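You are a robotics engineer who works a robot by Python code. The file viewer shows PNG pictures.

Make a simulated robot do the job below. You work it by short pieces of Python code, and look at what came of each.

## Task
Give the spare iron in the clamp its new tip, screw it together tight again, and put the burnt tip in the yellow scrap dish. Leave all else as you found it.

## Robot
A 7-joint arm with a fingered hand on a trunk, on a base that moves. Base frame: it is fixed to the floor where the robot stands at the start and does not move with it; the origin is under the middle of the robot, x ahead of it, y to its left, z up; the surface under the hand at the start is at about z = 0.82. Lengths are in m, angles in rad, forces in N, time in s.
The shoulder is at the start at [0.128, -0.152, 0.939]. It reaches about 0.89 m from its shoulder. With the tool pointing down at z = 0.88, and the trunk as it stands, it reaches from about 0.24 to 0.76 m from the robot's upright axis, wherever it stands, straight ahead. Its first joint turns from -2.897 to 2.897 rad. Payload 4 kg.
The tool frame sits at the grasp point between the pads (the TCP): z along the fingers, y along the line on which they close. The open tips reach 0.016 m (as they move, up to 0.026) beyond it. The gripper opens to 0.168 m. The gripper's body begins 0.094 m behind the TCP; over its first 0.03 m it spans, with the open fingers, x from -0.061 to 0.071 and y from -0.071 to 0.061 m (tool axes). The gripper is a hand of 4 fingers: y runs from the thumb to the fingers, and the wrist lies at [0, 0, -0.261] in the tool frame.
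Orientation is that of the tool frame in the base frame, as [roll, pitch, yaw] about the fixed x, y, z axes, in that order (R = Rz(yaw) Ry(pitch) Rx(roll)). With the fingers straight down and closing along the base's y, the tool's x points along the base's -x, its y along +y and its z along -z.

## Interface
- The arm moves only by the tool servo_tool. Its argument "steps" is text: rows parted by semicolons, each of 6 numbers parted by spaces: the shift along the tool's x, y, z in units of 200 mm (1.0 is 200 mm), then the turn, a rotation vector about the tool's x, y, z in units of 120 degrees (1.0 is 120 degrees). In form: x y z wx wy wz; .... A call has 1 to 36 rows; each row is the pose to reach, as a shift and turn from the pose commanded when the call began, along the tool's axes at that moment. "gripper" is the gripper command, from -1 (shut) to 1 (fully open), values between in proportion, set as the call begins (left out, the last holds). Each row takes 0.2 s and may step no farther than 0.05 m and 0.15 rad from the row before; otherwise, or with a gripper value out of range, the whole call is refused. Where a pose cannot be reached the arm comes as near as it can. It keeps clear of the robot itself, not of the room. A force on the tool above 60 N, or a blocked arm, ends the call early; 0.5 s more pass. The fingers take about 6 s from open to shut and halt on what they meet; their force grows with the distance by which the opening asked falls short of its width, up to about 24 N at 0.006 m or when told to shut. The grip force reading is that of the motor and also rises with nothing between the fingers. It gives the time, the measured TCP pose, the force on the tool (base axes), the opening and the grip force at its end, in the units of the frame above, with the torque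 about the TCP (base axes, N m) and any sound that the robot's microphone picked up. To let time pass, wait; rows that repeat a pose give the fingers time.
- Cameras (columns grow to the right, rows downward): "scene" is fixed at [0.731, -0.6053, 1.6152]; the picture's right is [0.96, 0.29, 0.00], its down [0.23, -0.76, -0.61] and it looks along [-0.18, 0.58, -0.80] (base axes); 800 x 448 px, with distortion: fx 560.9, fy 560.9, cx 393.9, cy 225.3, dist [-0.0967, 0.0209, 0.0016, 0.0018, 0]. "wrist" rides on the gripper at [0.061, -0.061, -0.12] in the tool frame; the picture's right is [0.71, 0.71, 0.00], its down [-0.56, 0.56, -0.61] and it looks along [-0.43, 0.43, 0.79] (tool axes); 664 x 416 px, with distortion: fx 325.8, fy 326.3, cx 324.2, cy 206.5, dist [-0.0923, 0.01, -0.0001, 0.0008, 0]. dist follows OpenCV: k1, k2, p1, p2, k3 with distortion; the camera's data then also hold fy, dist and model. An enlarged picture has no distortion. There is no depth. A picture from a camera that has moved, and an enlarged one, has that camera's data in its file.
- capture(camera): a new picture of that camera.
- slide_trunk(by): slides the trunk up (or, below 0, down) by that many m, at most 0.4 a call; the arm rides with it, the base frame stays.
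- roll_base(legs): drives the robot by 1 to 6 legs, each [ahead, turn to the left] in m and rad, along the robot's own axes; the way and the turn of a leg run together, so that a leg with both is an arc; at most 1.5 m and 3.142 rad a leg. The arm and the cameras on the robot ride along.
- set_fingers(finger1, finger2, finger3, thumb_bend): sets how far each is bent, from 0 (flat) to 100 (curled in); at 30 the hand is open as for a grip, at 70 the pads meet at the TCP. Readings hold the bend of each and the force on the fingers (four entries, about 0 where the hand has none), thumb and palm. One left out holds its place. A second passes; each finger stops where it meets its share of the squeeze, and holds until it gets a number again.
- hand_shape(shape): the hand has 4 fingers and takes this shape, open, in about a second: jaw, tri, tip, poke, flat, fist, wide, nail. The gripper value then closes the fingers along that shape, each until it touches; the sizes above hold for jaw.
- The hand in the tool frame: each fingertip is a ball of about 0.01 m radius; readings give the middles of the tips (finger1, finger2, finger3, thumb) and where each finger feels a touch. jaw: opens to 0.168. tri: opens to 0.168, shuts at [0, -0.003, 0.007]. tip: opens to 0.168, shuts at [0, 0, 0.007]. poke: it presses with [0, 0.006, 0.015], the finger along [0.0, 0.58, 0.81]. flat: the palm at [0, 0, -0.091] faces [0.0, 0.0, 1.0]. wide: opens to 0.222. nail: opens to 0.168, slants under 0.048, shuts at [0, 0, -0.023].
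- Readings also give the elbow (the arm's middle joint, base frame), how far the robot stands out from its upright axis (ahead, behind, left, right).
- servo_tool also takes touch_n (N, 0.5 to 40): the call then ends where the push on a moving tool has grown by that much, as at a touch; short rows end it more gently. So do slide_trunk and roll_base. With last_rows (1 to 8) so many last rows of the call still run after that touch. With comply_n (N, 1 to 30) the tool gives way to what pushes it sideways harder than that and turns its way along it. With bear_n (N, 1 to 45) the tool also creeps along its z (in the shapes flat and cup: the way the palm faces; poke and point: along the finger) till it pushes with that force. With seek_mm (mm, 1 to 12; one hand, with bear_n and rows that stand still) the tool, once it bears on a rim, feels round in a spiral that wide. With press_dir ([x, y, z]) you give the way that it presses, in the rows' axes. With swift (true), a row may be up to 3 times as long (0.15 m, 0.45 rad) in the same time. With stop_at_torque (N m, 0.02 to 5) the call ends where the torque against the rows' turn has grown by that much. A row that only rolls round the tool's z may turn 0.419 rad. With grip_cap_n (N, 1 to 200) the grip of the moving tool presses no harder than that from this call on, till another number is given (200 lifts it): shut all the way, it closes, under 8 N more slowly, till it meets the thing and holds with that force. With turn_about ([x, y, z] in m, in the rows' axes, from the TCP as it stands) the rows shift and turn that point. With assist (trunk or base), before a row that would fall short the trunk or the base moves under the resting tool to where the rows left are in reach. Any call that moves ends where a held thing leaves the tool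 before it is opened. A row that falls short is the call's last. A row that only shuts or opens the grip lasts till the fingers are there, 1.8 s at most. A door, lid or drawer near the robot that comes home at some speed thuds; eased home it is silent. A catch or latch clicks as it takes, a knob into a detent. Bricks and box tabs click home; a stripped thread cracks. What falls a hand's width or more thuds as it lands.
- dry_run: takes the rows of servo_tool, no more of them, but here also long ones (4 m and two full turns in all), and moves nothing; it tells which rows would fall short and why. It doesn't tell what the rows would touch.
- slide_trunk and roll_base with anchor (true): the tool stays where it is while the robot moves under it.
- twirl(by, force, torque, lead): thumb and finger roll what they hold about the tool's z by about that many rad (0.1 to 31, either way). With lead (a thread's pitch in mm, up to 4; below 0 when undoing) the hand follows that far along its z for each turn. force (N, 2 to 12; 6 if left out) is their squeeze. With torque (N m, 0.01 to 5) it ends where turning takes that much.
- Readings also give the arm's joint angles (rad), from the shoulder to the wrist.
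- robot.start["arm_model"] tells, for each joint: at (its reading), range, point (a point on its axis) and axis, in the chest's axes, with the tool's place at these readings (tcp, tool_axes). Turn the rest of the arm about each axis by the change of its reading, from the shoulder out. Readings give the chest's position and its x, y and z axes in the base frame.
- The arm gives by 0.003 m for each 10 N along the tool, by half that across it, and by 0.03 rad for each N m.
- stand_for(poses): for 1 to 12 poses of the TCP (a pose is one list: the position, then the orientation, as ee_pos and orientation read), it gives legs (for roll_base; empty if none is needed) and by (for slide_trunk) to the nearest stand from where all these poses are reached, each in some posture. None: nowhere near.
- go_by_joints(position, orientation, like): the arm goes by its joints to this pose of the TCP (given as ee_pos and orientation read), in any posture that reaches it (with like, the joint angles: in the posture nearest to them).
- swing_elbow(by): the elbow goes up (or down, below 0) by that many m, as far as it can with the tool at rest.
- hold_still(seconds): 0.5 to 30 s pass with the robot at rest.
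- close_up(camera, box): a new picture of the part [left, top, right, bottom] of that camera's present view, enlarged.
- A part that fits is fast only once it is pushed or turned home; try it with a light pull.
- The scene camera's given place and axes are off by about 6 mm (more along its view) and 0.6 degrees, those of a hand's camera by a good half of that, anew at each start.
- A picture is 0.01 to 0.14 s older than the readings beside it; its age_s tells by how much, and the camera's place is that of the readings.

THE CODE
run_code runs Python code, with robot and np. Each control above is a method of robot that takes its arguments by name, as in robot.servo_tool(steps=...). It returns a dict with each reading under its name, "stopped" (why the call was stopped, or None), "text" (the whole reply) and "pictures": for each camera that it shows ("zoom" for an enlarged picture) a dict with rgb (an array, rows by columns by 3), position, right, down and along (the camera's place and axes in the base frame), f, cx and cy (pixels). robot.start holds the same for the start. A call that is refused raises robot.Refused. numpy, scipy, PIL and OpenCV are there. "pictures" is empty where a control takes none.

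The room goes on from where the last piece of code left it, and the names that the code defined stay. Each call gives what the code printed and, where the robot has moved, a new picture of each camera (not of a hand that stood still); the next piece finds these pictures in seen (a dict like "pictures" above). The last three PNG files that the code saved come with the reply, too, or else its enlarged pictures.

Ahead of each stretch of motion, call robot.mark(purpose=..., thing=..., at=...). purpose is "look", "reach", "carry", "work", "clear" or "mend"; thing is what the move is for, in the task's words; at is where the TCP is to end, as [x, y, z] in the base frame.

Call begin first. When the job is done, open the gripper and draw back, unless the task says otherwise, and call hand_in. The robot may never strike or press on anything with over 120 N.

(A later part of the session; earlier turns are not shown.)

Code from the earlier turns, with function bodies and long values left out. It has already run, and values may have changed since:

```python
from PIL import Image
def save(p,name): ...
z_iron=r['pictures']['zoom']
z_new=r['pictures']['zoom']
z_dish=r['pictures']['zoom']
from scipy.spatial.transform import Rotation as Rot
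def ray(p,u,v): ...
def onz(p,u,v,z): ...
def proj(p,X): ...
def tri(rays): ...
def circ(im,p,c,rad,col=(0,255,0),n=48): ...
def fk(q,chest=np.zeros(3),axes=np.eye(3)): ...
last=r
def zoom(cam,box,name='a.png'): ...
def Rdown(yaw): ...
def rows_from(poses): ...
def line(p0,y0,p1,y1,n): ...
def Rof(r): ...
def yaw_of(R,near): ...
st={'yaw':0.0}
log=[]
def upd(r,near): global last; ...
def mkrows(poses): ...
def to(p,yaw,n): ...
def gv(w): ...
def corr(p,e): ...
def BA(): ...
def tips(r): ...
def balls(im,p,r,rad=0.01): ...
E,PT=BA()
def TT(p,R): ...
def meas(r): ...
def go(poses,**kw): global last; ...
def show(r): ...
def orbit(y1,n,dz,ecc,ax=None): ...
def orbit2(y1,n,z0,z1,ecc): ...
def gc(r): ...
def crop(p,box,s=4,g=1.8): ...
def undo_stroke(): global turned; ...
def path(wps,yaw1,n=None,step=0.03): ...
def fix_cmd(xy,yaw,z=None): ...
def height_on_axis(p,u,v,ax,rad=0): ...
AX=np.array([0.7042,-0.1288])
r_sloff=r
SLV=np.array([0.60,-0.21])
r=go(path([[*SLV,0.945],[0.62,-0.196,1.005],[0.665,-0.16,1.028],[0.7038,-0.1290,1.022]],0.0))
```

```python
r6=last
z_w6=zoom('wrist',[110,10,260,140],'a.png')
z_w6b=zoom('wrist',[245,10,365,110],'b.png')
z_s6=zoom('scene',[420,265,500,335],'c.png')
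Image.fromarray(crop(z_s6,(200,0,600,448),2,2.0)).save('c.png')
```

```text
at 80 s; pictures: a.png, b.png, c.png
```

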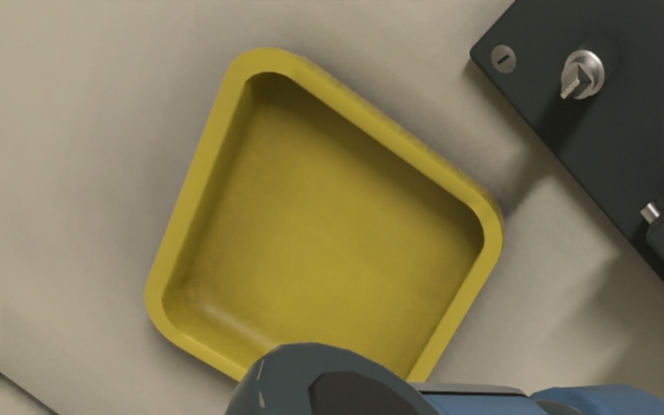

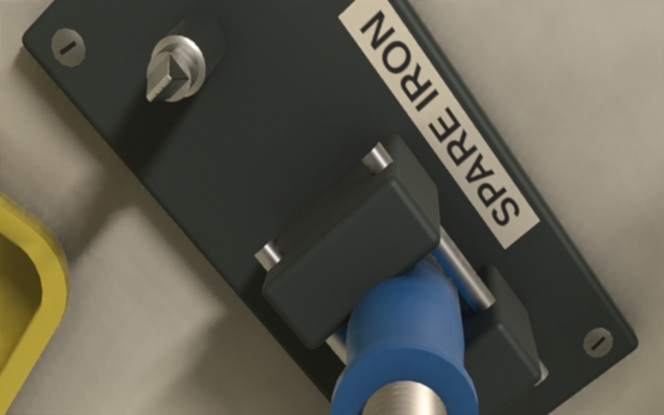

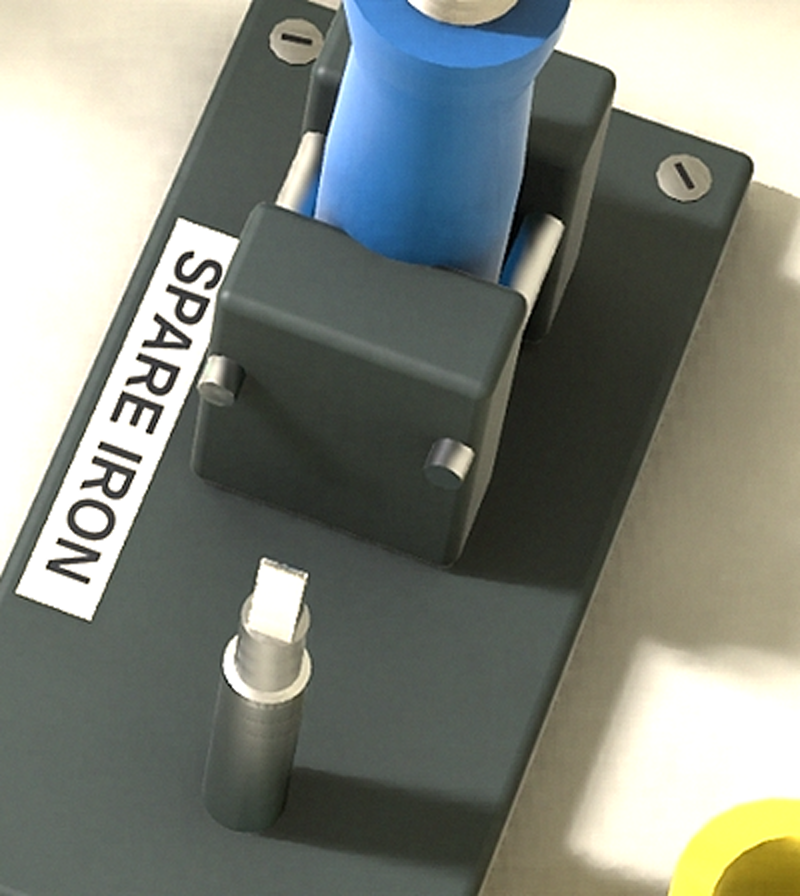

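```python
def Rw(p,u,v): return ray(corr(p,E['w']),u,v)
def Rs(p,u,v): return ray(corr(p,E['s']),u,v)
c6=lambda u,v:(200+u/2,v/2)
print('jaw FL',tri([Rs(z_s6,*c6(224,295)),Rw(z_w6b,393,178)]))
print('jaw FR',tri([Rs(z_s6,*c6(484,392)),Rw(z_w6b,263,291)]))
print('bolt L',tri([Rs(z_s6,*c6(215,390)),Rw(z_w6b,371,153)]))
print('bolt R',tri([Rs(z_s6,*c6(446,472)),Rw(z_w6b,263,250)]))
print('newtop',tri([Rs(z_s6,*c6(284,565)),Rw(z_w6b,158,88)]))
print('s4',tri([Rs(z_new,451,360),Rw(z_w6b,68,48)]))
print('s1',tri([Rs(z_iron,316,276),Rw(z_w6b,598,342)]))
for zz in (0.84,0.845):
    print(zz,[onz(corr(z_dish,E['s']),u,v,zz) for u,v in ((338,146),(556,178),(553,344),(323,312))])
    print(zz,[onz(corr(z_w6,E['w']),u,v,zz) for u,v in ((514,222),(137,322),(246,27))])
print('finger knuckle (thumb disc) in tool frame')
l=r_sloff;Wc=corr(seen['wrist'],E['w'])
for nm,(u,v) in dict(thumb=(184,147),f1=(452,145)).items():
    o,d=ray(Wc,u,v);p,R=meas(r6);o=R.T@(o-p);d=R.T@d
    t=(0.0125-o[0])/d[0] if nm=='thumb' else (-0.0125-o[1])/d[1]
    print(nm,o+t*d)
```

```text
jaw FL (array([ 0.6848, -0.1516,  0.8756]), [0.00018262032733841802, 0.00018262032733827883])
jaw FR (array([ 0.7185, -0.1555,  0.8759]), [0.0003530923660185725, 0.0003530923660185506])
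bolt L (array([ 0.6865, -0.1562,  0.8614]), [0.000304797878494561, 0.0003047978784945475])
bolt R (array([ 0.7162, -0.1592,  0.8616]), [0.0003564089853002035, 0.0003564089852999769])
newtop (array([ 0.7016, -0.1936,  0.8902]), [0.0003917581890265406, 0.00039175818902651343])
s4 (array([ 0.7226, -0.2126,  0.8327]), [0.000492455841242906, 0.0004924558412429893])
s1 (array([ 0.6817, -0.0834,  0.8306]), [0.00011610658105053234, 0.00011610658105022588])
0.84 [array([ 0.752 , -0.1812,  0.84  ]), array([ 0.858 , -0.1669,  0.84  ]), array([ 0.8673, -0.2518,  0.84  ]), array([ 0.7624, -0.2678,  0.84  ])]
0.84 [array([ 0.7551, -0.1829,  0.84  ]), array([ 0.8715, -0.2518,  0.84  ]), array([ 0.7662, -0.2668,  0.84  ])]
0.845 [array([ 0.7519, -0.184 ,  0.845 ]), array([ 0.8572, -0.1697,  0.845 ]), array([ 0.8664, -0.254 ,  0.845 ]), array([ 0.7622, -0.27  ,  0.845 ])]
0.845 [array([ 0.7532, -0.183 ,  0.845 ]), array([ 0.8677, -0.2508,  0.845 ]), array([ 0.7642, -0.2656,  0.845 ])]
finger knuckle (thumb disc) in tool frame
thumb [ 0.0125 -0.0598 -0.0512]
f1 [ 0.0592 -0.0125 -0.0486]
at 80 s; pictures: none, as the robot has not moved
```

```python
YT=-0.85
r=go(path([[0.7038,-0.1290,0.970]],YT,7),gripper=gv(0.026))
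show(r)
z_old_pre=zoom('wrist',[275,125,375,255],'a.png');r_old_pre=r
r=go([(st['p'],YT)],gripper=-1,grip_cap_n=8)
show(r);r_oldgrip=r
z_old_grip=zoom('wrist',[275,125,375,255],'b.png')
z_old_grip_s=zoom('scene',[430,225,500,295],'c.png')
```

```text
clock: 82.3
ee_pos: [0.7043, -0.1273, 0.9695]
orientation: [-3.141, 0.003, 2.292]
wrist_force: [-0.2, -0.2, -0.2]
moment: [-0.02, -0.02, 0.0]
width: 0.0253
grip_force: 0.1
bend: [64.0, 64.0, 64.0, 64.0]
finger forces: [0.1, 0.0, 0.0, 0.1, 0.0, 0.0]
fingertips: [[0.0235, 0.0001, 0.0067], [0.0005, 0.0228, 0.0073], [-0.0232, 0.0, 0.0069], [-0.0005, -0.0216, 0.0066]]
joint angles: [0.307, -0.084, 0.161, 1.93, 0.005, 1.051, -0.953]
joints allow a turn about the tool's z of: [4.189, -2.269]
stopped None | cmd [ 0.7038 -0.129   0.97  ] -0.85 meas [ 0.7044 -0.1272  0.9698] zaxis [ 0.0003 -0.0025 -1.    ] 
 grip centre tool [0.0002 0.0006 0.0069] base [ 0.7047 -0.1267  0.9629] gaps 0.0267 0.0244
clock: 83.7
ee_pos: [0.7046, -0.1278, 0.9691]
orientation: [-3.14, 0.002, 2.295]
wrist_force: [0.2, -1.6, -0.1]
mean force: [-0.01, -0.5, 0.41]
moment: [-0.01, -0.01, -0.01]
width: 0.0049
grip_force: 6.0
bend: [69.0, 69.0, 69.0, 69.0]
finger forces: [3.9, 5.1, 6.2, 0.0, 5.7, 0.1]
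fingertips: [[0.0114, 0.0003, 0.0059], [-0.0006, 0.0112, 0.0066], [-0.0121, -0.0003, 0.0067], [0.0001, -0.0114, 0.0077]]
touch: [[0.0048, 0.0003, 0.0062], [0.0, 0.0055, 0.0067], [-0.0045, 0.0003, 0.0074], [0.0002, -0.0043, 0.0065]]
joint angles: [0.307, -0.084, 0.161, 1.932, 0.007, 1.049, -0.955]
joints allow a turn about the tool's z of: [4.189, -2.269]
stopped None | cmd [ 0.7038 -0.129   0.97  ] -0.85 meas [ 0.7044 -0.1278  0.9693] zaxis [-0.0005 -0.0029 -1.    ] 
 grip centre tool [-0.0003 -0.0001  0.0067] base [ 0.7046 -0.1282  0.9626] gaps 0.0035 0.0026
at 84 s; pictures: scene, wrist, a.png, b.png, c.png
```

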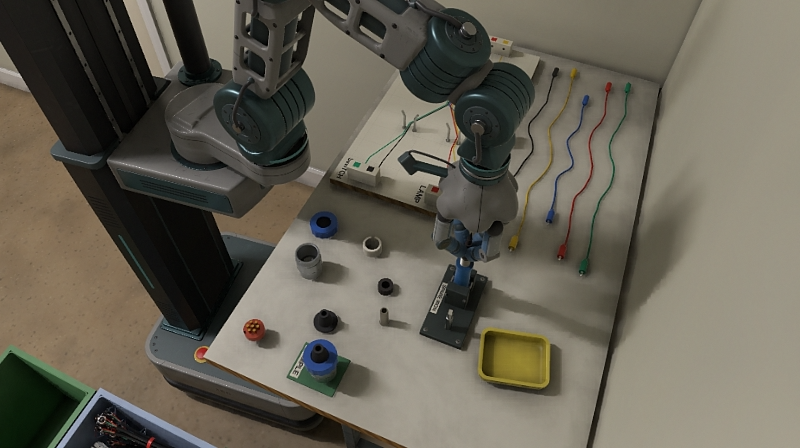

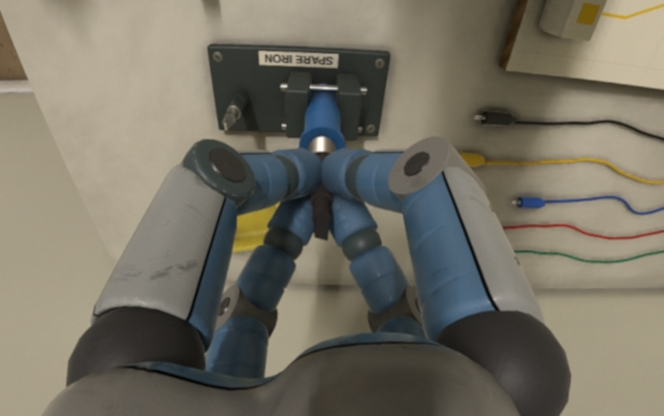

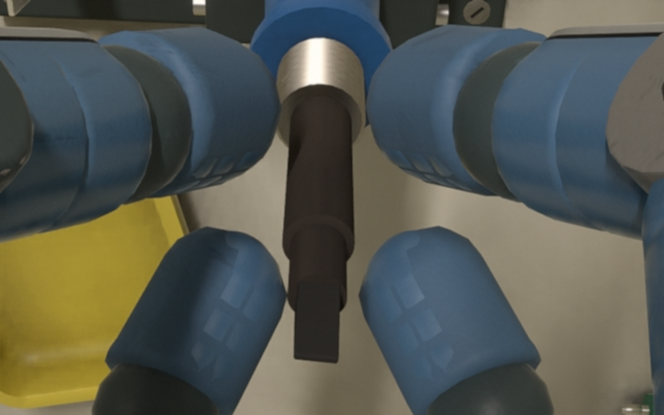

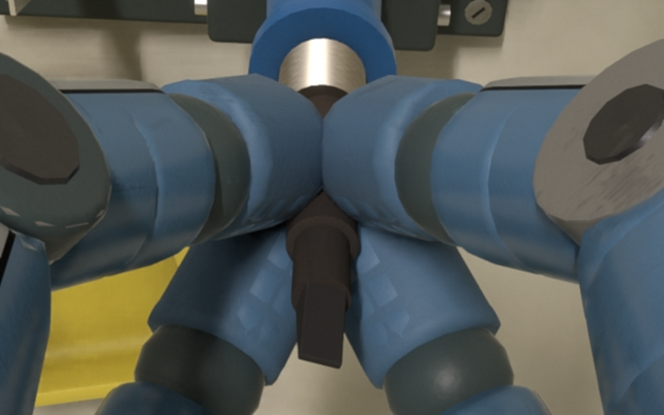

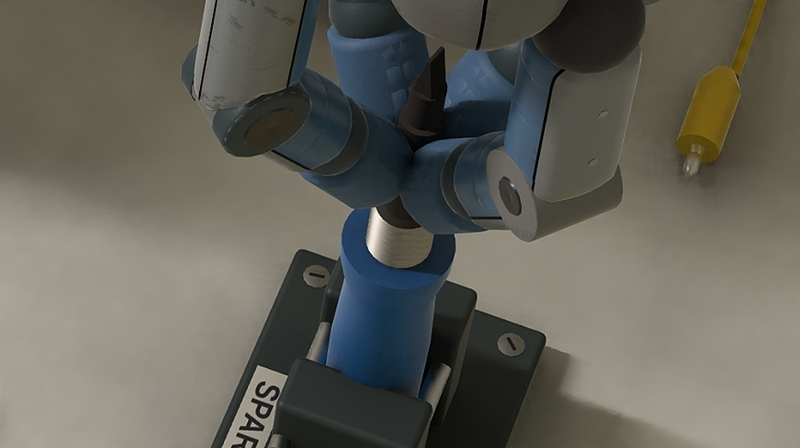

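```python
robot.mark(purpose='carry',thing='burnt tip',at=[0.828,-0.215,0.857])
r=go(to([0.7038,-0.1290,1.018],YT,9),touch_n=8)
show(r);r_oldoff=r
z_oldoff_w=zoom('wrist',[265,90,385,245],'b.png')
z_oldoff_s=zoom('scene',[430,215,500,285],'c.png')
```

```text
clock: 86.0
ee_pos: [0.7037, -0.1293, 1.0188]
orientation: [-3.141, 0.003, 2.298]
wrist_force: [-0.6, 0.1, -0.2]
moment: [-0.01, -0.02, 0.01]
width: 0.0046
grip_force: 5.5
bend: [69.0, 69.0, 69.0, 69.0]
finger forces: [4.5, 5.7, 6.0, 0.0, 6.1, 0.0]
fingertips: [[0.0114, 0.0003, 0.0059], [0.0, 0.0116, 0.0061], [-0.0121, -0.0003, 0.0067], [0.0001, -0.0114, 0.0077]]
touch: [[0.0051, 0.0006, 0.0059], [-0.0008, 0.0055, 0.0068], [-0.0049, 0.0008, 0.0064], [0.0005, -0.0053, 0.0067]]
joint angles: [0.305, -0.082, 0.101, 1.827, 0.009, 1.211, -0.956]
joints allow a turn about the tool's z of: [4.189, -2.269]
stopped None | cmd [ 0.7038 -0.129   1.018 ] -0.85 meas [ 0.704  -0.1284  1.0189] zaxis [ 0.0017 -0.0031 -1.    ] 
 grip centre tool [-0.0003  0.0001  0.0066] base [ 0.7044 -0.1286  1.0123] gaps 0.0035 0.003
at 86 s; pictures: scene, wrist, b.png, c.png
```

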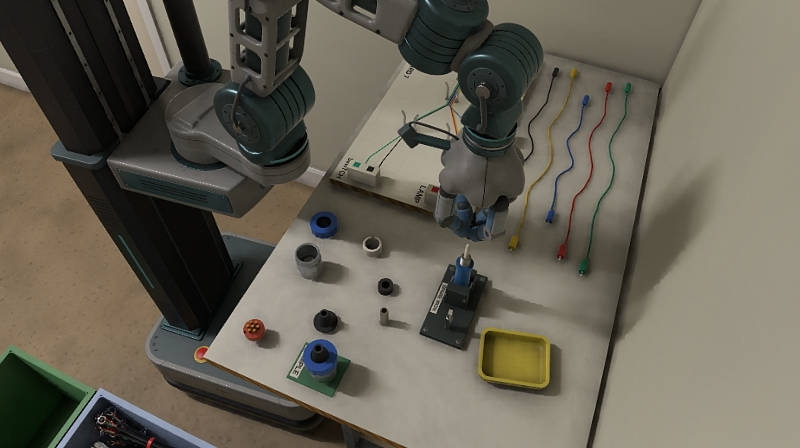

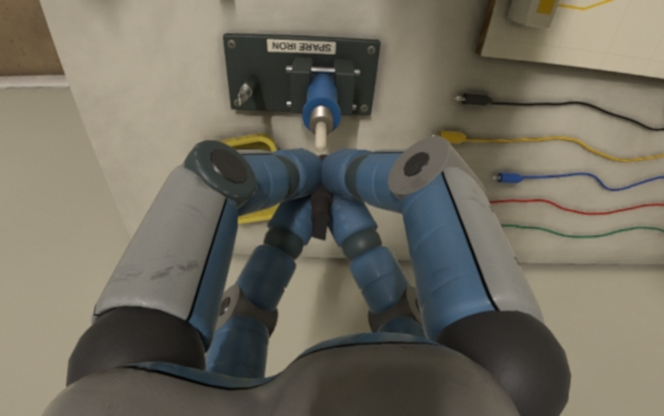

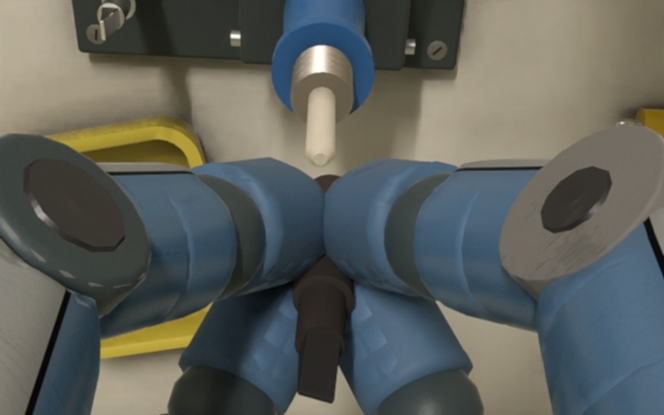

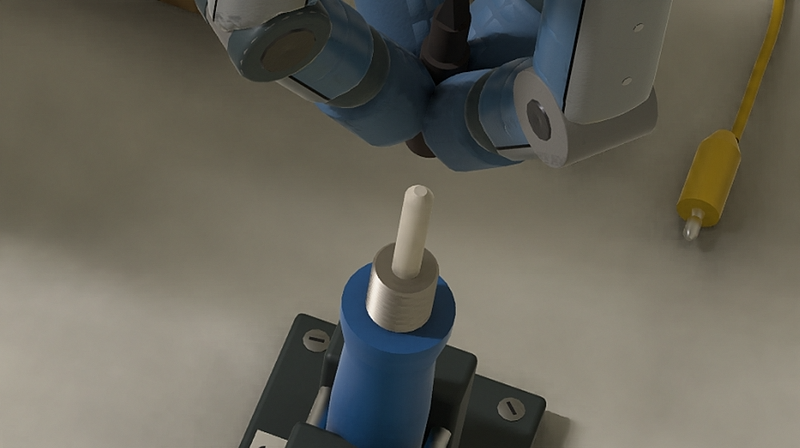

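```python
def Rpose(ps):
    R=Rdown(ps[1])
    return Rot.from_rotvec(ps[2]).as_matrix()@R if len(ps)>2 else R
def mkrows(poses):
    out=[];prev=np.zeros(3)
    for ps in poses:
        d=st['R'].T@(np.array(ps[0])-st['p'])/0.2
        w=Rot.from_matrix(st['R'].T@Rpose(ps)).as_rotvec()
        n=np.linalg.norm(w)
        if n>1e-6:
            w=min([w/n*(n+2*np.pi*k) for k in (-1,0,1)],key=lambda c:np.linalg.norm(c-prev))
        prev=w
        out.append(' '.join('%.5f'%v for v in np.r_[d,w/np.radians(120)]))
    return '; '.join(out)
def go(poses,**kw):
    global last
    j7=last['joint angles'][6];y0=st['yaw']
    r=robot.servo_tool(steps=mkrows(poses),**kw);last=r
    log.append({k:v for k,v in r.items() if k!='pictures'})
    if r['stopped'] or any(k in kw for k in('bear_n','comply_n','seek_mm')):
        st['p'],st['R']=meas(r);st['yaw']=yaw_of(st['R'],y0-(r['joint angles'][6]-j7))
    else:
        st['p']=np.array(poses[-1][0],float);st['yaw']=poses[-1][1];st['R']=Rpose(poses[-1])
    return r
TILT=np.radians(18)*np.array([0.139,-0.990,0]);YD=-0.645
D=np.array([0.827,-0.2153])
P=path([[0.755,-0.165,1.014],[0.81,-0.203,0.975],[*D,0.91],[*D,0.866]],YD,13)
P=[(p,y,TILT*min(1,(i+1)/11)) for i,(p,y) in enumerate(P)]
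t=robot.dry_run(steps=mkrows(P+[([*D,0.85],YD,TILT)]))['text'];print(t)
if t.startswith('every'):
    r=go(P);show(r)
    z_a=zoom('scene',[455,285,575,400],'a.png')
    z_heat=zoom('scene',[430,225,500,295],'b.png')
```

```text
every row is in reach
fingertips at the last pose, as now bent (base frame): [[0.82, -0.207, 0.842], [0.836, -0.204, 0.847], [0.838, -0.221, 0.846], [0.822, -0.223, 0.841]]
clock: 89.0
ee_pos: [0.8255, -0.2137, 0.8674]
orientation: [2.913, 0.22, 2.473]
wrist_force: [0.3, -0.9, 0.1]
moment: [-0.04, 0.01, -0.01]
width: 0.0047
grip_force: 5.4
bend: [69.0, 69.0, 69.0, 69.0]
finger forces: [4.4, 5.9, 6.3, 0.0, 6.4, 0.0]
fingertips: [[0.0114, 0.0003, 0.0059], [-0.0004, 0.012, 0.0064], [-0.0121, -0.0003, 0.0067], [0.0001, -0.0114, 0.0077]]
touch: [[0.0048, 0.0004, 0.0075], [0.0001, 0.0055, 0.0068], [-0.0052, 0.0007, 0.0068], [0.0001, -0.0049, 0.007]]
joint angles: [0.445, -0.03, 0.62, 1.7, -0.195, 0.545, -1.218]
joints allow a turn about the tool's z of: [4.363, -1.92]
stopped None | cmd [ 0.827  -0.2153  0.866 ] -0.645 meas [ 0.8258 -0.2137  0.8666] zaxis [ 0.3066  0.0462 -0.9507] 
 grip centre tool [-0.0003  0.0003  0.0067] base [ 0.8283 -0.2133  0.8604] gaps 0.0035 0.0034
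at 89 s; pictures: scene, wrist, a.png, b.png
```

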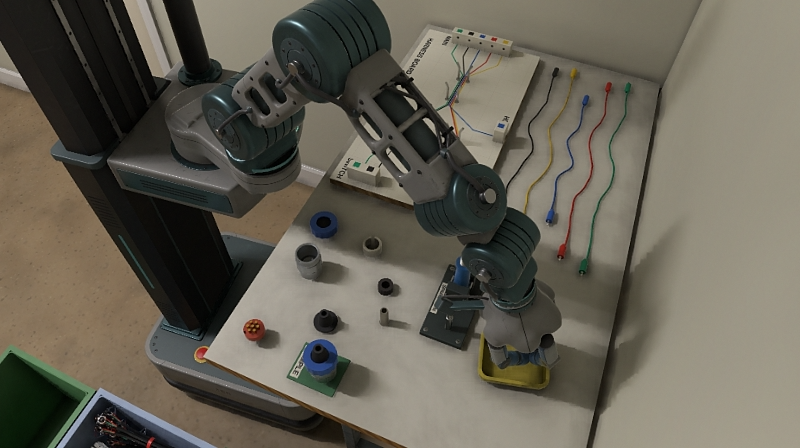

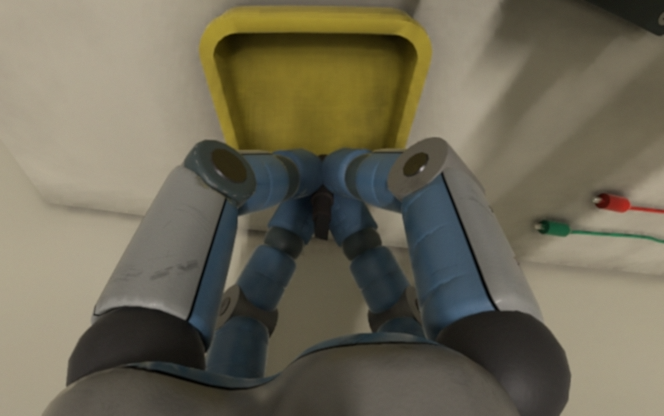

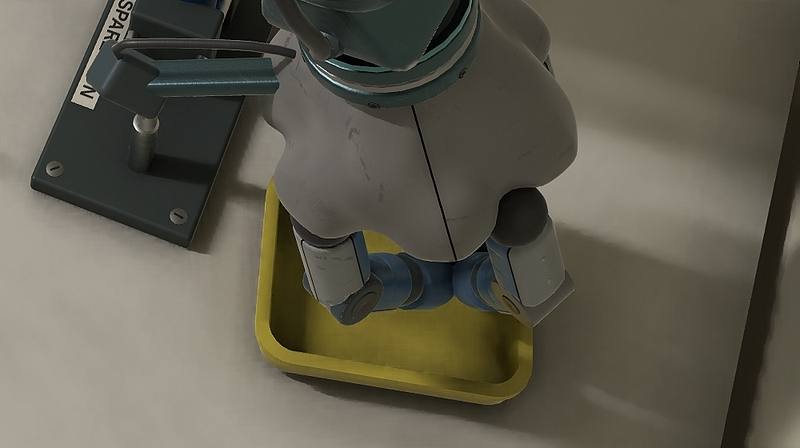

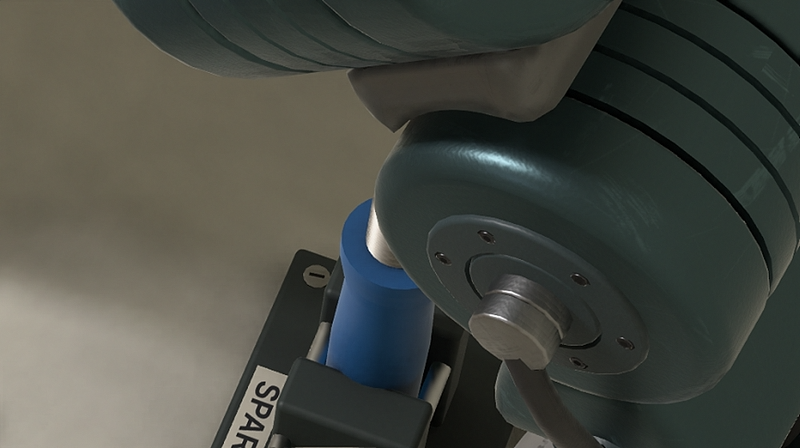

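```python
D2=np.array([0.827,-0.2170])
P=[(p,y,TILT) for p,y in to([*D2,0.850],YD,8)]
r=go(P,touch_n=2.0);show(r)
if r['stopped']:
    z=meas(r)[0][2];s=(0.866-z)/0.016
    st['p']=np.r_[D+(D2-D)*s,z];st['yaw']=YD;st['R']=Rpose((0,YD,TILT))
robot.mark(purpose='clear',thing='burnt tip',at=[*D2,0.90])
r=go([(st['p'],YD,TILT)]*3,gripper=gv(0.036));show(r)
z_a=zoom('scene',[455,285,575,400],'a.png')
```

```text
clock: 90.9
ee_pos: [0.8269, -0.215, 0.8556]
orientation: [2.914, 0.219, 2.473]
wrist_force: [-0.6, 0.7, 0.4]
moment: [0.01, -0.02, 0.0]
width: 0.0047
grip_force: 5.6
bend: [69.0, 69.0, 69.0, 69.0]
finger forces: [4.7, 5.7, 6.7, 0.1, 6.3, 0.0]
fingertips: [[0.0114, 0.0003, 0.0059], [-0.0004, 0.012, 0.0064], [-0.0121, -0.0003, 0.0067], [0.0001, -0.0114, 0.0077]]
touch: [[0.0052, 0.0, 0.0064], [0.0008, 0.0045, 0.0068], [-0.0048, -0.0005, 0.0071], [0.0003, -0.0051, 0.0072]]
joint angles: [0.447, -0.03, 0.648, 1.698, -0.192, 0.518, -1.225]
joints allow a turn about the tool's z of: [4.363, -1.92]
stopped in row 7: the force on the tool changed by as much as was asked; the commanded pose now lies on the row's line, as far along as the tool got
stopped stopped in row 7: the force on the tool changed by as much as was asked; the commanded pose now lies on the row's line, as far along as the tool got | cmd [ 0.8269 -0.2152  0.8551] -0.669 meas [ 0.8269 -0.2152  0.8551] zaxis [ 0.3066  0.0455 -0.9507] 
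 grip centre tool [-0.0003  0.0003  0.0067] base [ 0.8293 -0.2149  0.8489] gaps 0.0035 0.0034
clock: 92.5
ee_pos: [0.827, -0.215, 0.8553]
orientation: [2.914, 0.219, 2.473]
wrist_force: [-0.1, -0.2, -0.5]
mean force: [0.08, -0.03, 0.49]
moment: [0.01, 0.01, -0.03]
width: 0.0347
grip_force: 0.0
bend: [61.0, 61.0, 61.0, 62.0]
finger forces: [0.1, 0.0, 0.1, 0.0, 0.0, 0.1]
fingertips: [[0.0284, 0.0, 0.0064], [0.0001, 0.0272, 0.0059], [-0.0272, 0.0007, 0.0071], [0.0002, -0.028, 0.0067]]
joint angles: [0.447, -0.03, 0.648, 1.698, -0.192, 0.518, -1.225]
joints allow a turn about the tool's z of: [4.363, -1.92]
stopped None | cmd [ 0.827  -0.2165  0.8551] -0.645 meas [ 0.827  -0.2152  0.8549] zaxis [ 0.3066  0.0455 -0.9507] 
 grip centre tool [ 0.0006 -0.0004  0.0065] base [ 0.8283 -0.2149  0.8485] gaps 0.0356 0.0352
at 93 s; pictures: scene, wrist, a.png
```

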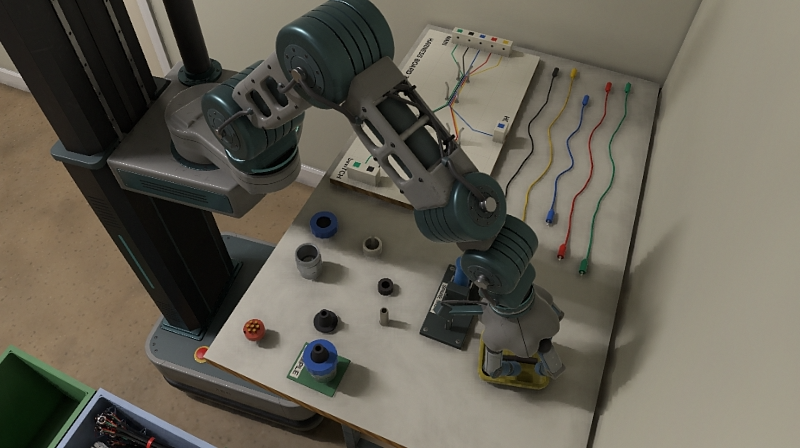

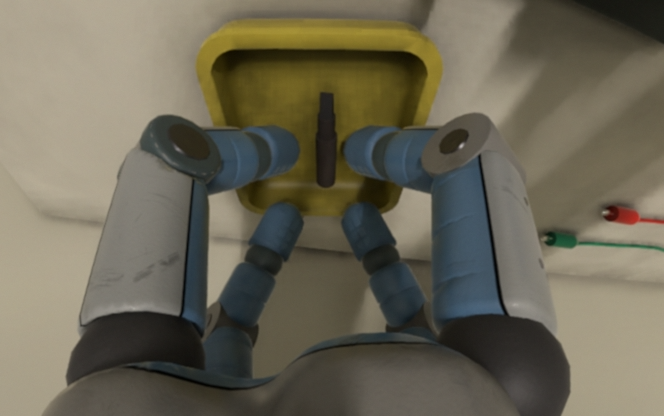

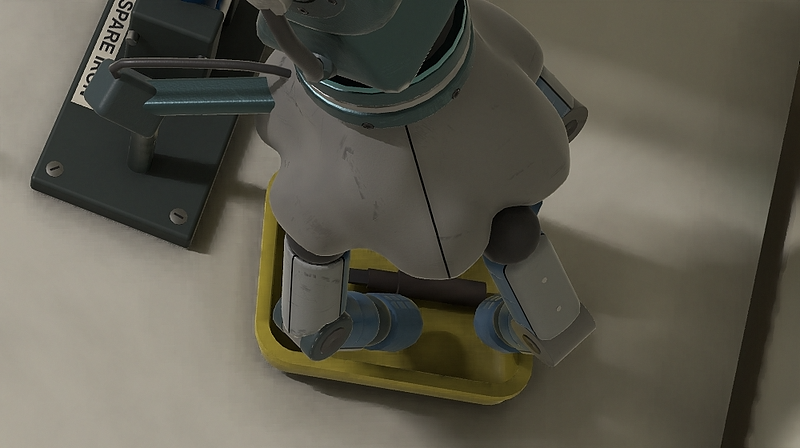

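```python
NEW=np.array([0.7012,-0.1942])
robot.mark(purpose='reach',thing='new tip',at=[*NEW,0.864])
P=path([[0.820,-0.218,0.885],[0.785,-0.222,0.918],[0.725,-0.222,0.924],[0.703,-0.212,0.922],[*NEW,0.916]],YT,14)
P=[(p,y,TILT*np.clip(1-(i-1)/8,0,1)) for i,(p,y) in enumerate(P)]
r=go(P);show(r);r7=r
z_w7=zoom('wrist',[265,90,405,220],'a.png')
z_s7=zoom('scene',[410,235,510,340],'b.png')
```

```text
clock: 95.7
ee_pos: [0.7012, -0.1926, 0.916]
orientation: [-3.141, 0.005, 2.294]
wrist_force: [0.1, 0.0, -1.0]
moment: [-0.01, -0.01, -0.01]
width: 0.0347
grip_force: 0.0
bend: [61.0, 61.0, 61.0, 62.0]
finger forces: [0.1, 0.0, 0.0, 0.0, 0.1, 0.1]
fingertips: [[0.0284, 0.0, 0.0064], [0.0001, 0.0272, 0.0059], [-0.0286, -0.0001, 0.007], [0.0002, -0.028, 0.0067]]
joint angles: [0.396, -0.031, 0.307, 1.937, 0.002, 0.894, -1.086]
joints allow a turn about the tool's z of: [4.363, -2.094]
stopped None | cmd [ 0.7012 -0.1942  0.916 ] -0.85 meas [ 0.7013 -0.193   0.9164] zaxis [ 0.0029 -0.0033 -1.    ] 
 grip centre tool [-0.0001 -0.0004  0.0065] base [ 0.701  -0.1934  0.9099] gaps 0.037 0.0352
at 96 s; pictures: scene, wrist, a.png, b.png
```

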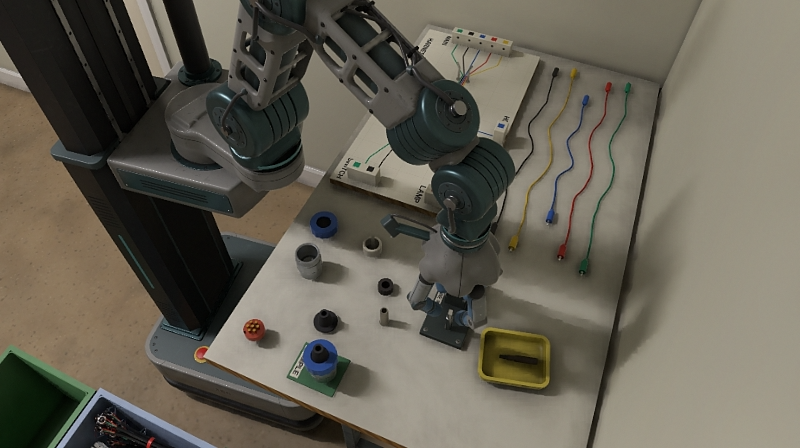

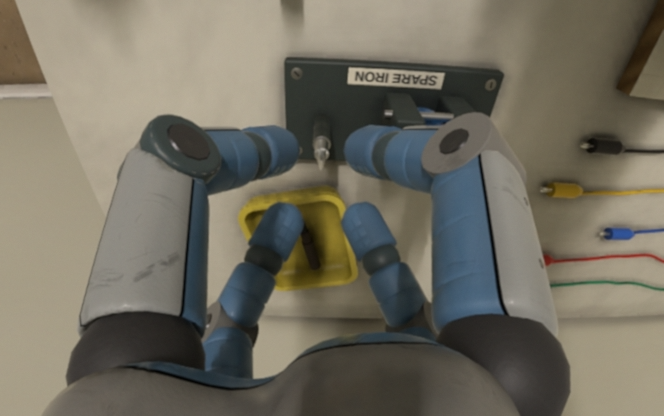

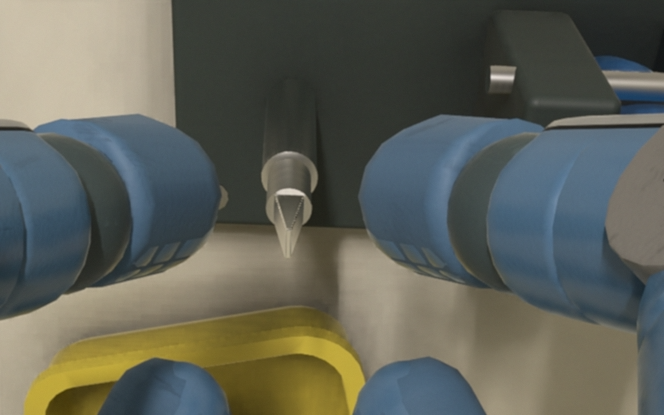

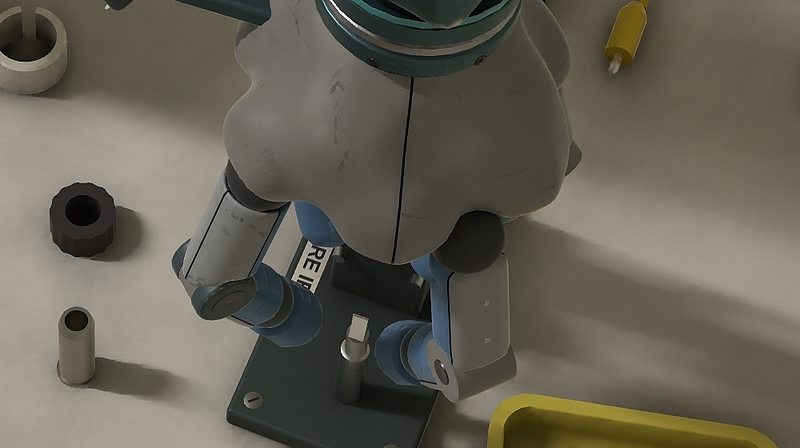

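```python
print(tri([Rs(z_s6,*c6(284,565)),Rw(z_w7,288.5,243)]))
r=go(to([0.7010,-0.1946,0.8635],YT,9),gripper=gv(0.026),touch_n=3)
show(r);r_new_pre=r
z_new_pre=zoom('wrist',[275,125,375,255],'a.png')
z_new_pre_s=zoom('scene',[415,285,485,355],'b.png')
```

```text
(array([ 0.7014, -0.1933,  0.8895]), [0.00020824177018744508, 0.000208241770187539])
clock: 98.2
ee_pos: [0.7026, -0.1951, 0.8637]
orientation: [3.14, 0.003, 2.294]
wrist_force: [0.0, 0.2, -0.1]
moment: [0.06, 0.0, 0.0]
width: 0.0254
grip_force: 0.0
bend: [64.0, 64.0, 64.0, 64.0]
finger forces: [0.0, 0.0, 0.1, 0.1, 0.1, 0.1]
fingertips: [[0.0222, -0.0005, 0.0071], [-0.0003, 0.0216, 0.0076], [-0.0219, 0.0003, 0.0074], [0.0004, -0.0216, 0.0058]]
joint angles: [0.4, -0.031, 0.429, 1.977, 0.0, 0.733, -1.087]
joints allow a turn about the tool's z of: [4.363, -2.094]
stopped None | cmd [ 0.701  -0.1946  0.8635] -0.85 meas [ 0.7019 -0.1952  0.8635] zaxis [ 0.0028 -0.0011 -1.    ] 
 grip centre tool [0.0002 0.     0.007 ] base [ 0.7018 -0.1951  0.8566] gaps 0.0241 0.0232
at 98 s; pictures: scene, wrist, a.png, b.png
```

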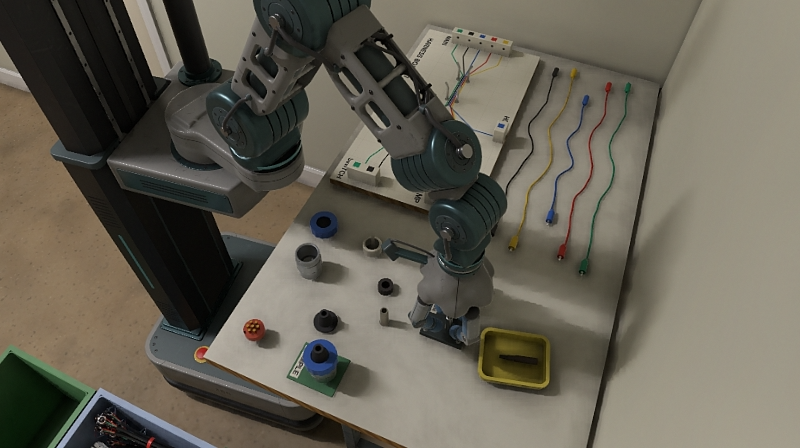

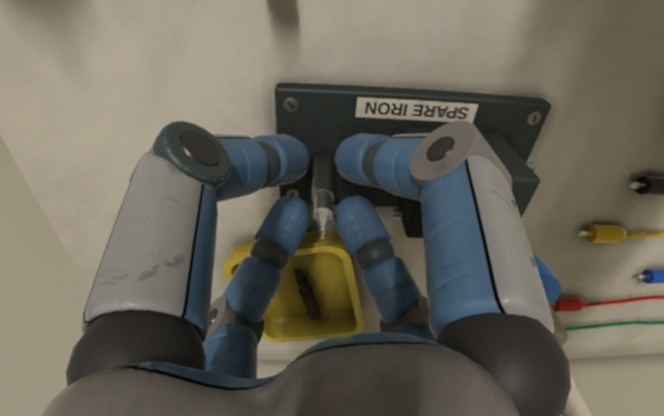

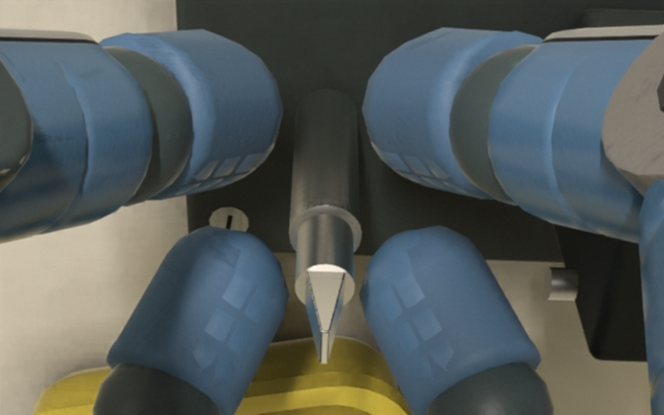

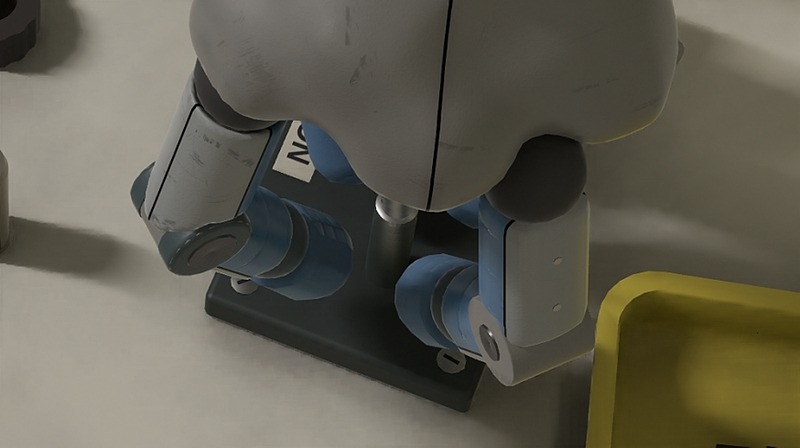

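```python
r=go([([0.7007,-0.1943,0.8635],YT)]*5,gripper=-1,grip_cap_n=8)
show(r);r_newgrip=r
z_new_grip=zoom('wrist',[275,125,375,255],'a.png')
robot.mark(purpose='carry',thing='new tip',at=[*AX,0.973])
if min(r['finger forces'][i] for i in (0,1,2,4))>2:
    r=go(to([0.7007,-0.1943,0.908],YT,9),touch_n=5)
    show(r);r_newoff=r
    z_new_off=zoom('wrist',[275,125,375,255],'b.png')
    z_new_off_s=zoom('scene',[415,275,485,345],'c.png')
```

```text
clock: 100.4
ee_pos: [0.7014, -0.1943, 0.8624]
orientation: [3.14, 0.005, 2.294]
wrist_force: [-0.1, -0.5, -0.7]
mean force: [-0.06, 0.0, -0.15]
moment: [0.01, 0.02, -0.01]
width: 0.0076
grip_force: 7.5
bend: [69.0, 69.0, 69.0, 68.0]
finger forces: [6.7, 7.2, 6.6, 0.0, 6.9, 0.0]
fingertips: [[0.0119, 0.0004, 0.0058], [-0.0004, 0.0116, 0.0062], [-0.0122, -0.0006, 0.0069], [0.0002, -0.0119, 0.0058]]
touch: [[0.0047, 0.0013, 0.0057], [-0.001, 0.0051, 0.0065], [-0.0056, -0.001, 0.0058], [0.0009, -0.0046, 0.0059]]
joint angles: [0.398, -0.031, 0.426, 1.981, 0.0, 0.73, -1.086]
joints allow a turn about the tool's z of: [4.363, -2.094]
stopped None | cmd [ 0.7007 -0.1943  0.8635] -0.85 meas [ 0.7013 -0.1942  0.863 ] zaxis [ 0.0044 -0.0022 -1.    ] 
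 grip centre tool [-0.0001 -0.0002  0.0062] base [ 0.7013 -0.1944  0.8568] gaps 0.0041 0.0035
clock: 102.6
ee_pos: [0.7015, -0.1926, 0.9096]
orientation: [3.14, 0.005, 2.294]
wrist_force: [-0.1, -0.6, 0.1]
moment: [-0.01, -0.01, 0.01]
width: 0.0076
grip_force: 8.1
bend: [69.0, 69.0, 69.0, 68.0]
finger forces: [6.7, 7.1, 6.7, 0.1, 7.0, 0.0]
fingertips: [[0.0119, 0.0004, 0.0058], [-0.0004, 0.0116, 0.0062], [-0.0122, -0.0006, 0.0069], [0.0002, -0.0119, 0.0058]]
touch: [[0.0048, 0.0005, 0.0062], [-0.0007, 0.0047, 0.0067], [-0.006, -0.0016, 0.0054], [0.0011, -0.0048, 0.0058]]
joint angles: [0.398, -0.031, 0.323, 1.948, 0.0, 0.867, -1.086]
joints allow a turn about the tool's z of: [4.363, -2.094]
stopped None | cmd [ 0.7007 -0.1943  0.908 ] -0.85 meas [ 0.7011 -0.1932  0.909 ] zaxis [ 0.0039 -0.002  -1.    ] 
 grip centre tool [-0.0001 -0.0002  0.0062] base [ 0.7011 -0.1935  0.9028] gaps 0.0041 0.0035
at 103 s; pictures: scene, wrist, a.png, b.png, c.png
```

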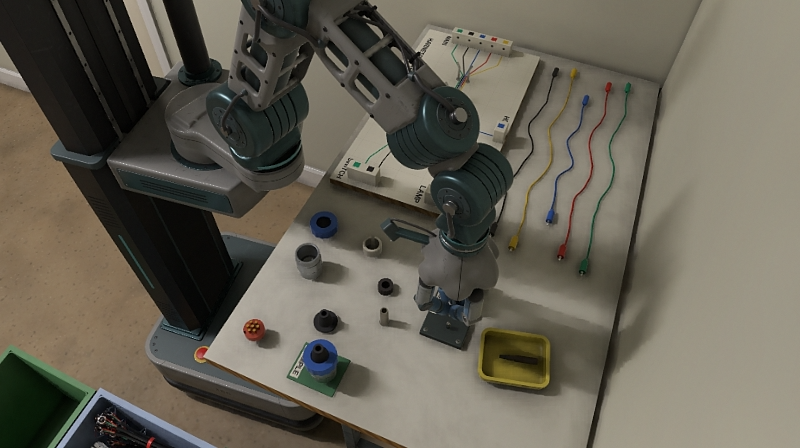

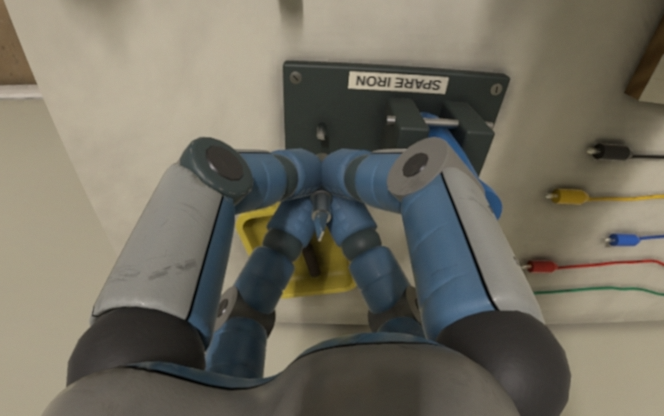

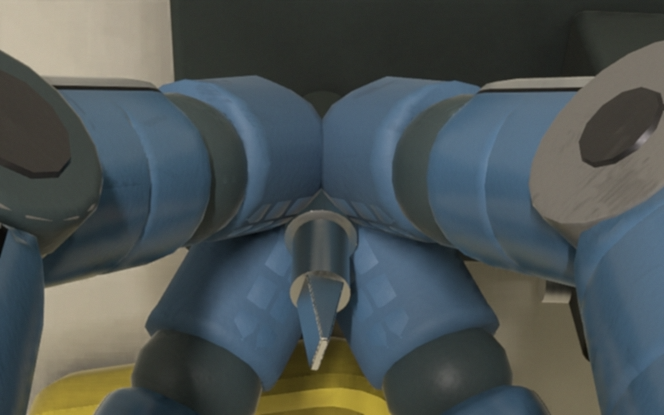

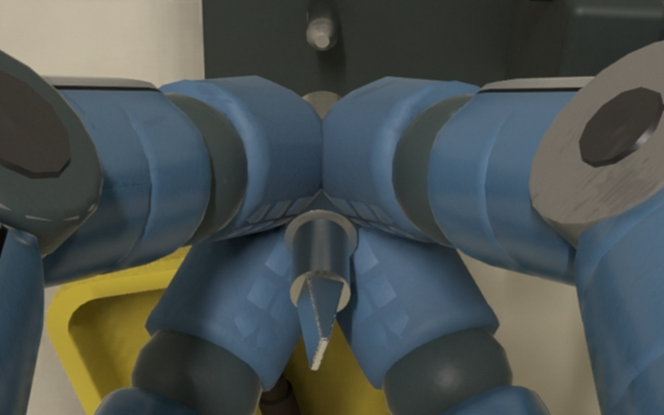

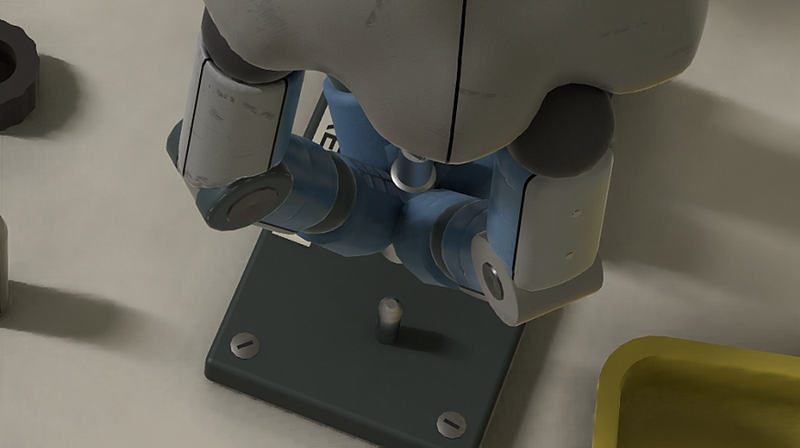

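```python
print('heater top',height_on_axis(corr(z_oldoff_s,E['s']),420,190,PT['nuttop'][:2]),'seat',height_on_axis(corr(z_oldoff_s,E['s']),405.5,267,PT['nuttop'][:2]))
r=go(path([[0.7007,-0.1943,0.98],[0.7015,-0.18,1.015],[0.7030,-0.148,1.026],[0.7036,-0.1288,1.018],[0.7036,-0.1288,1.009]],YT,14))
show(r);r8=r
z_w8=zoom('wrist',[285,115,360,180],'a.png')
z_s8=zoom('scene',[430,215,500,285],'b.png')
```

```text
heater top (np.float64(0.967), 0.0001) seat (np.float64(0.9363), 0.0001)
clock: 105.9
ee_pos: [0.7029, -0.1284, 1.0084]
orientation: [3.14, 0.005, 2.294]
wrist_force: [-0.3, -0.2, -0.3]
moment: [0.0, 0.02, -0.02]
width: 0.0072
grip_force: 8.5
bend: [69.0, 69.0, 69.0, 68.0]
finger forces: [6.6, 6.6, 6.9, 0.0, 6.8, 0.0]
fingertips: [[0.0119, 0.0004, 0.0058], [-0.0009, 0.0122, 0.0072], [-0.0122, -0.0006, 0.0069], [0.0002, -0.0119, 0.0058]]
touch: [[0.0052, 0.0013, 0.0061], [-0.0009, 0.0047, 0.0071], [-0.0049, -0.0016, 0.0065], [0.001, -0.0053, 0.005]]
joint angles: [0.297, -0.063, 0.106, 1.859, 0.002, 1.173, -0.956]
joints allow a turn about the tool's z of: [4.189, -2.269]
stopped None | cmd [ 0.7036 -0.1288  1.009 ] -0.85 meas [ 0.703  -0.1285  1.0084] zaxis [ 0.0039 -0.0021 -1.    ] 
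 grip centre tool [-0.0001  0.0001  0.0064] base [ 0.7032 -0.1285  1.002 ] gaps 0.0041 0.0041
at 106 s; pictures: scene, wrist, a.png, b.png
```

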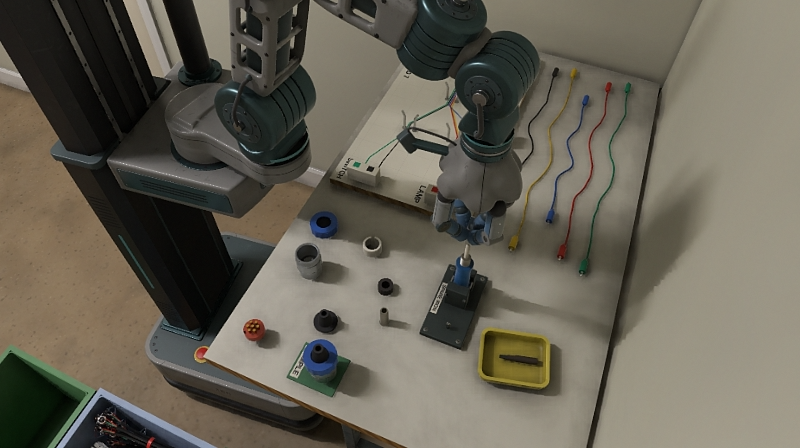

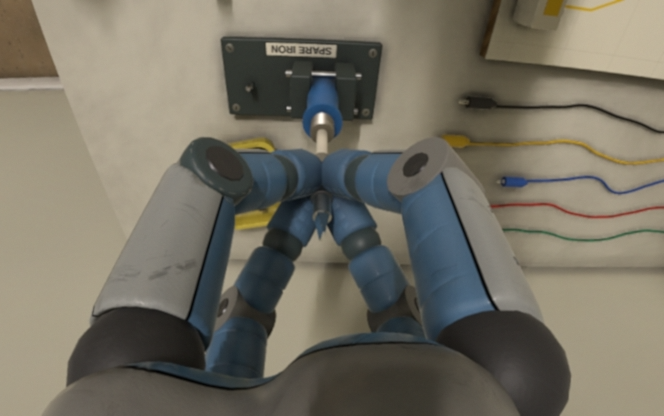

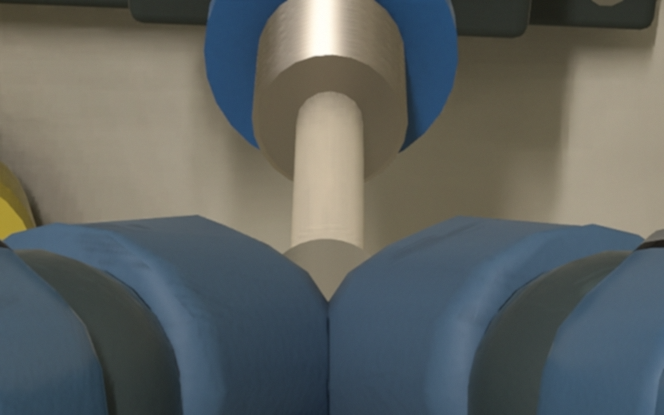

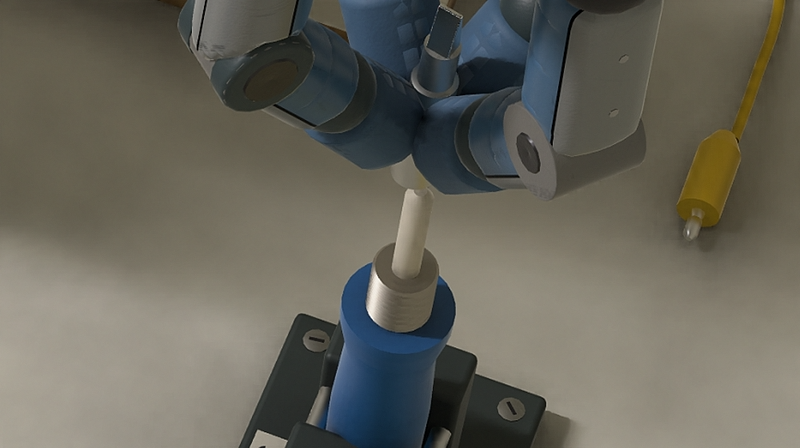

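```python
aB=PT['nuttop'][:2]
def draw_tip(p,c,bot,dirv,box,s=4,g=1.6,prof=((0,0.0052),(0.0355,0.0052),(0.047,0.004),(0.06,0.0003)),extra=True):
    pc=corr(p,E[c]);im=crop(p,box,s,g).copy()
    q=dict(pc);q['f']=pc['f']*s;q['cx']=(pc['cx']-box[0]+0.5)*s-0.5;q['cy']=(pc['cy']-box[1]+0.5)*s-0.5
    for h,rad in prof: circ(im,q,np.array(bot)+h*np.array(dirv),rad,(255,0,0))
    if extra:
        circ(im,q,[*aB,0.9363],0.0033);circ(im,q,[*aB,0.9363],0.008);circ(im,q,[*aB,0.967],0.0015)
    return im
im=draw_tip(z_s8,'s',[aB[0]-0.0021,aB[1],0.9737],[0.024,0,1],(370,0,490,300))
Image.fromarray(im).save('a.png')
```

```text
at 106 s; pictures: a.png
```

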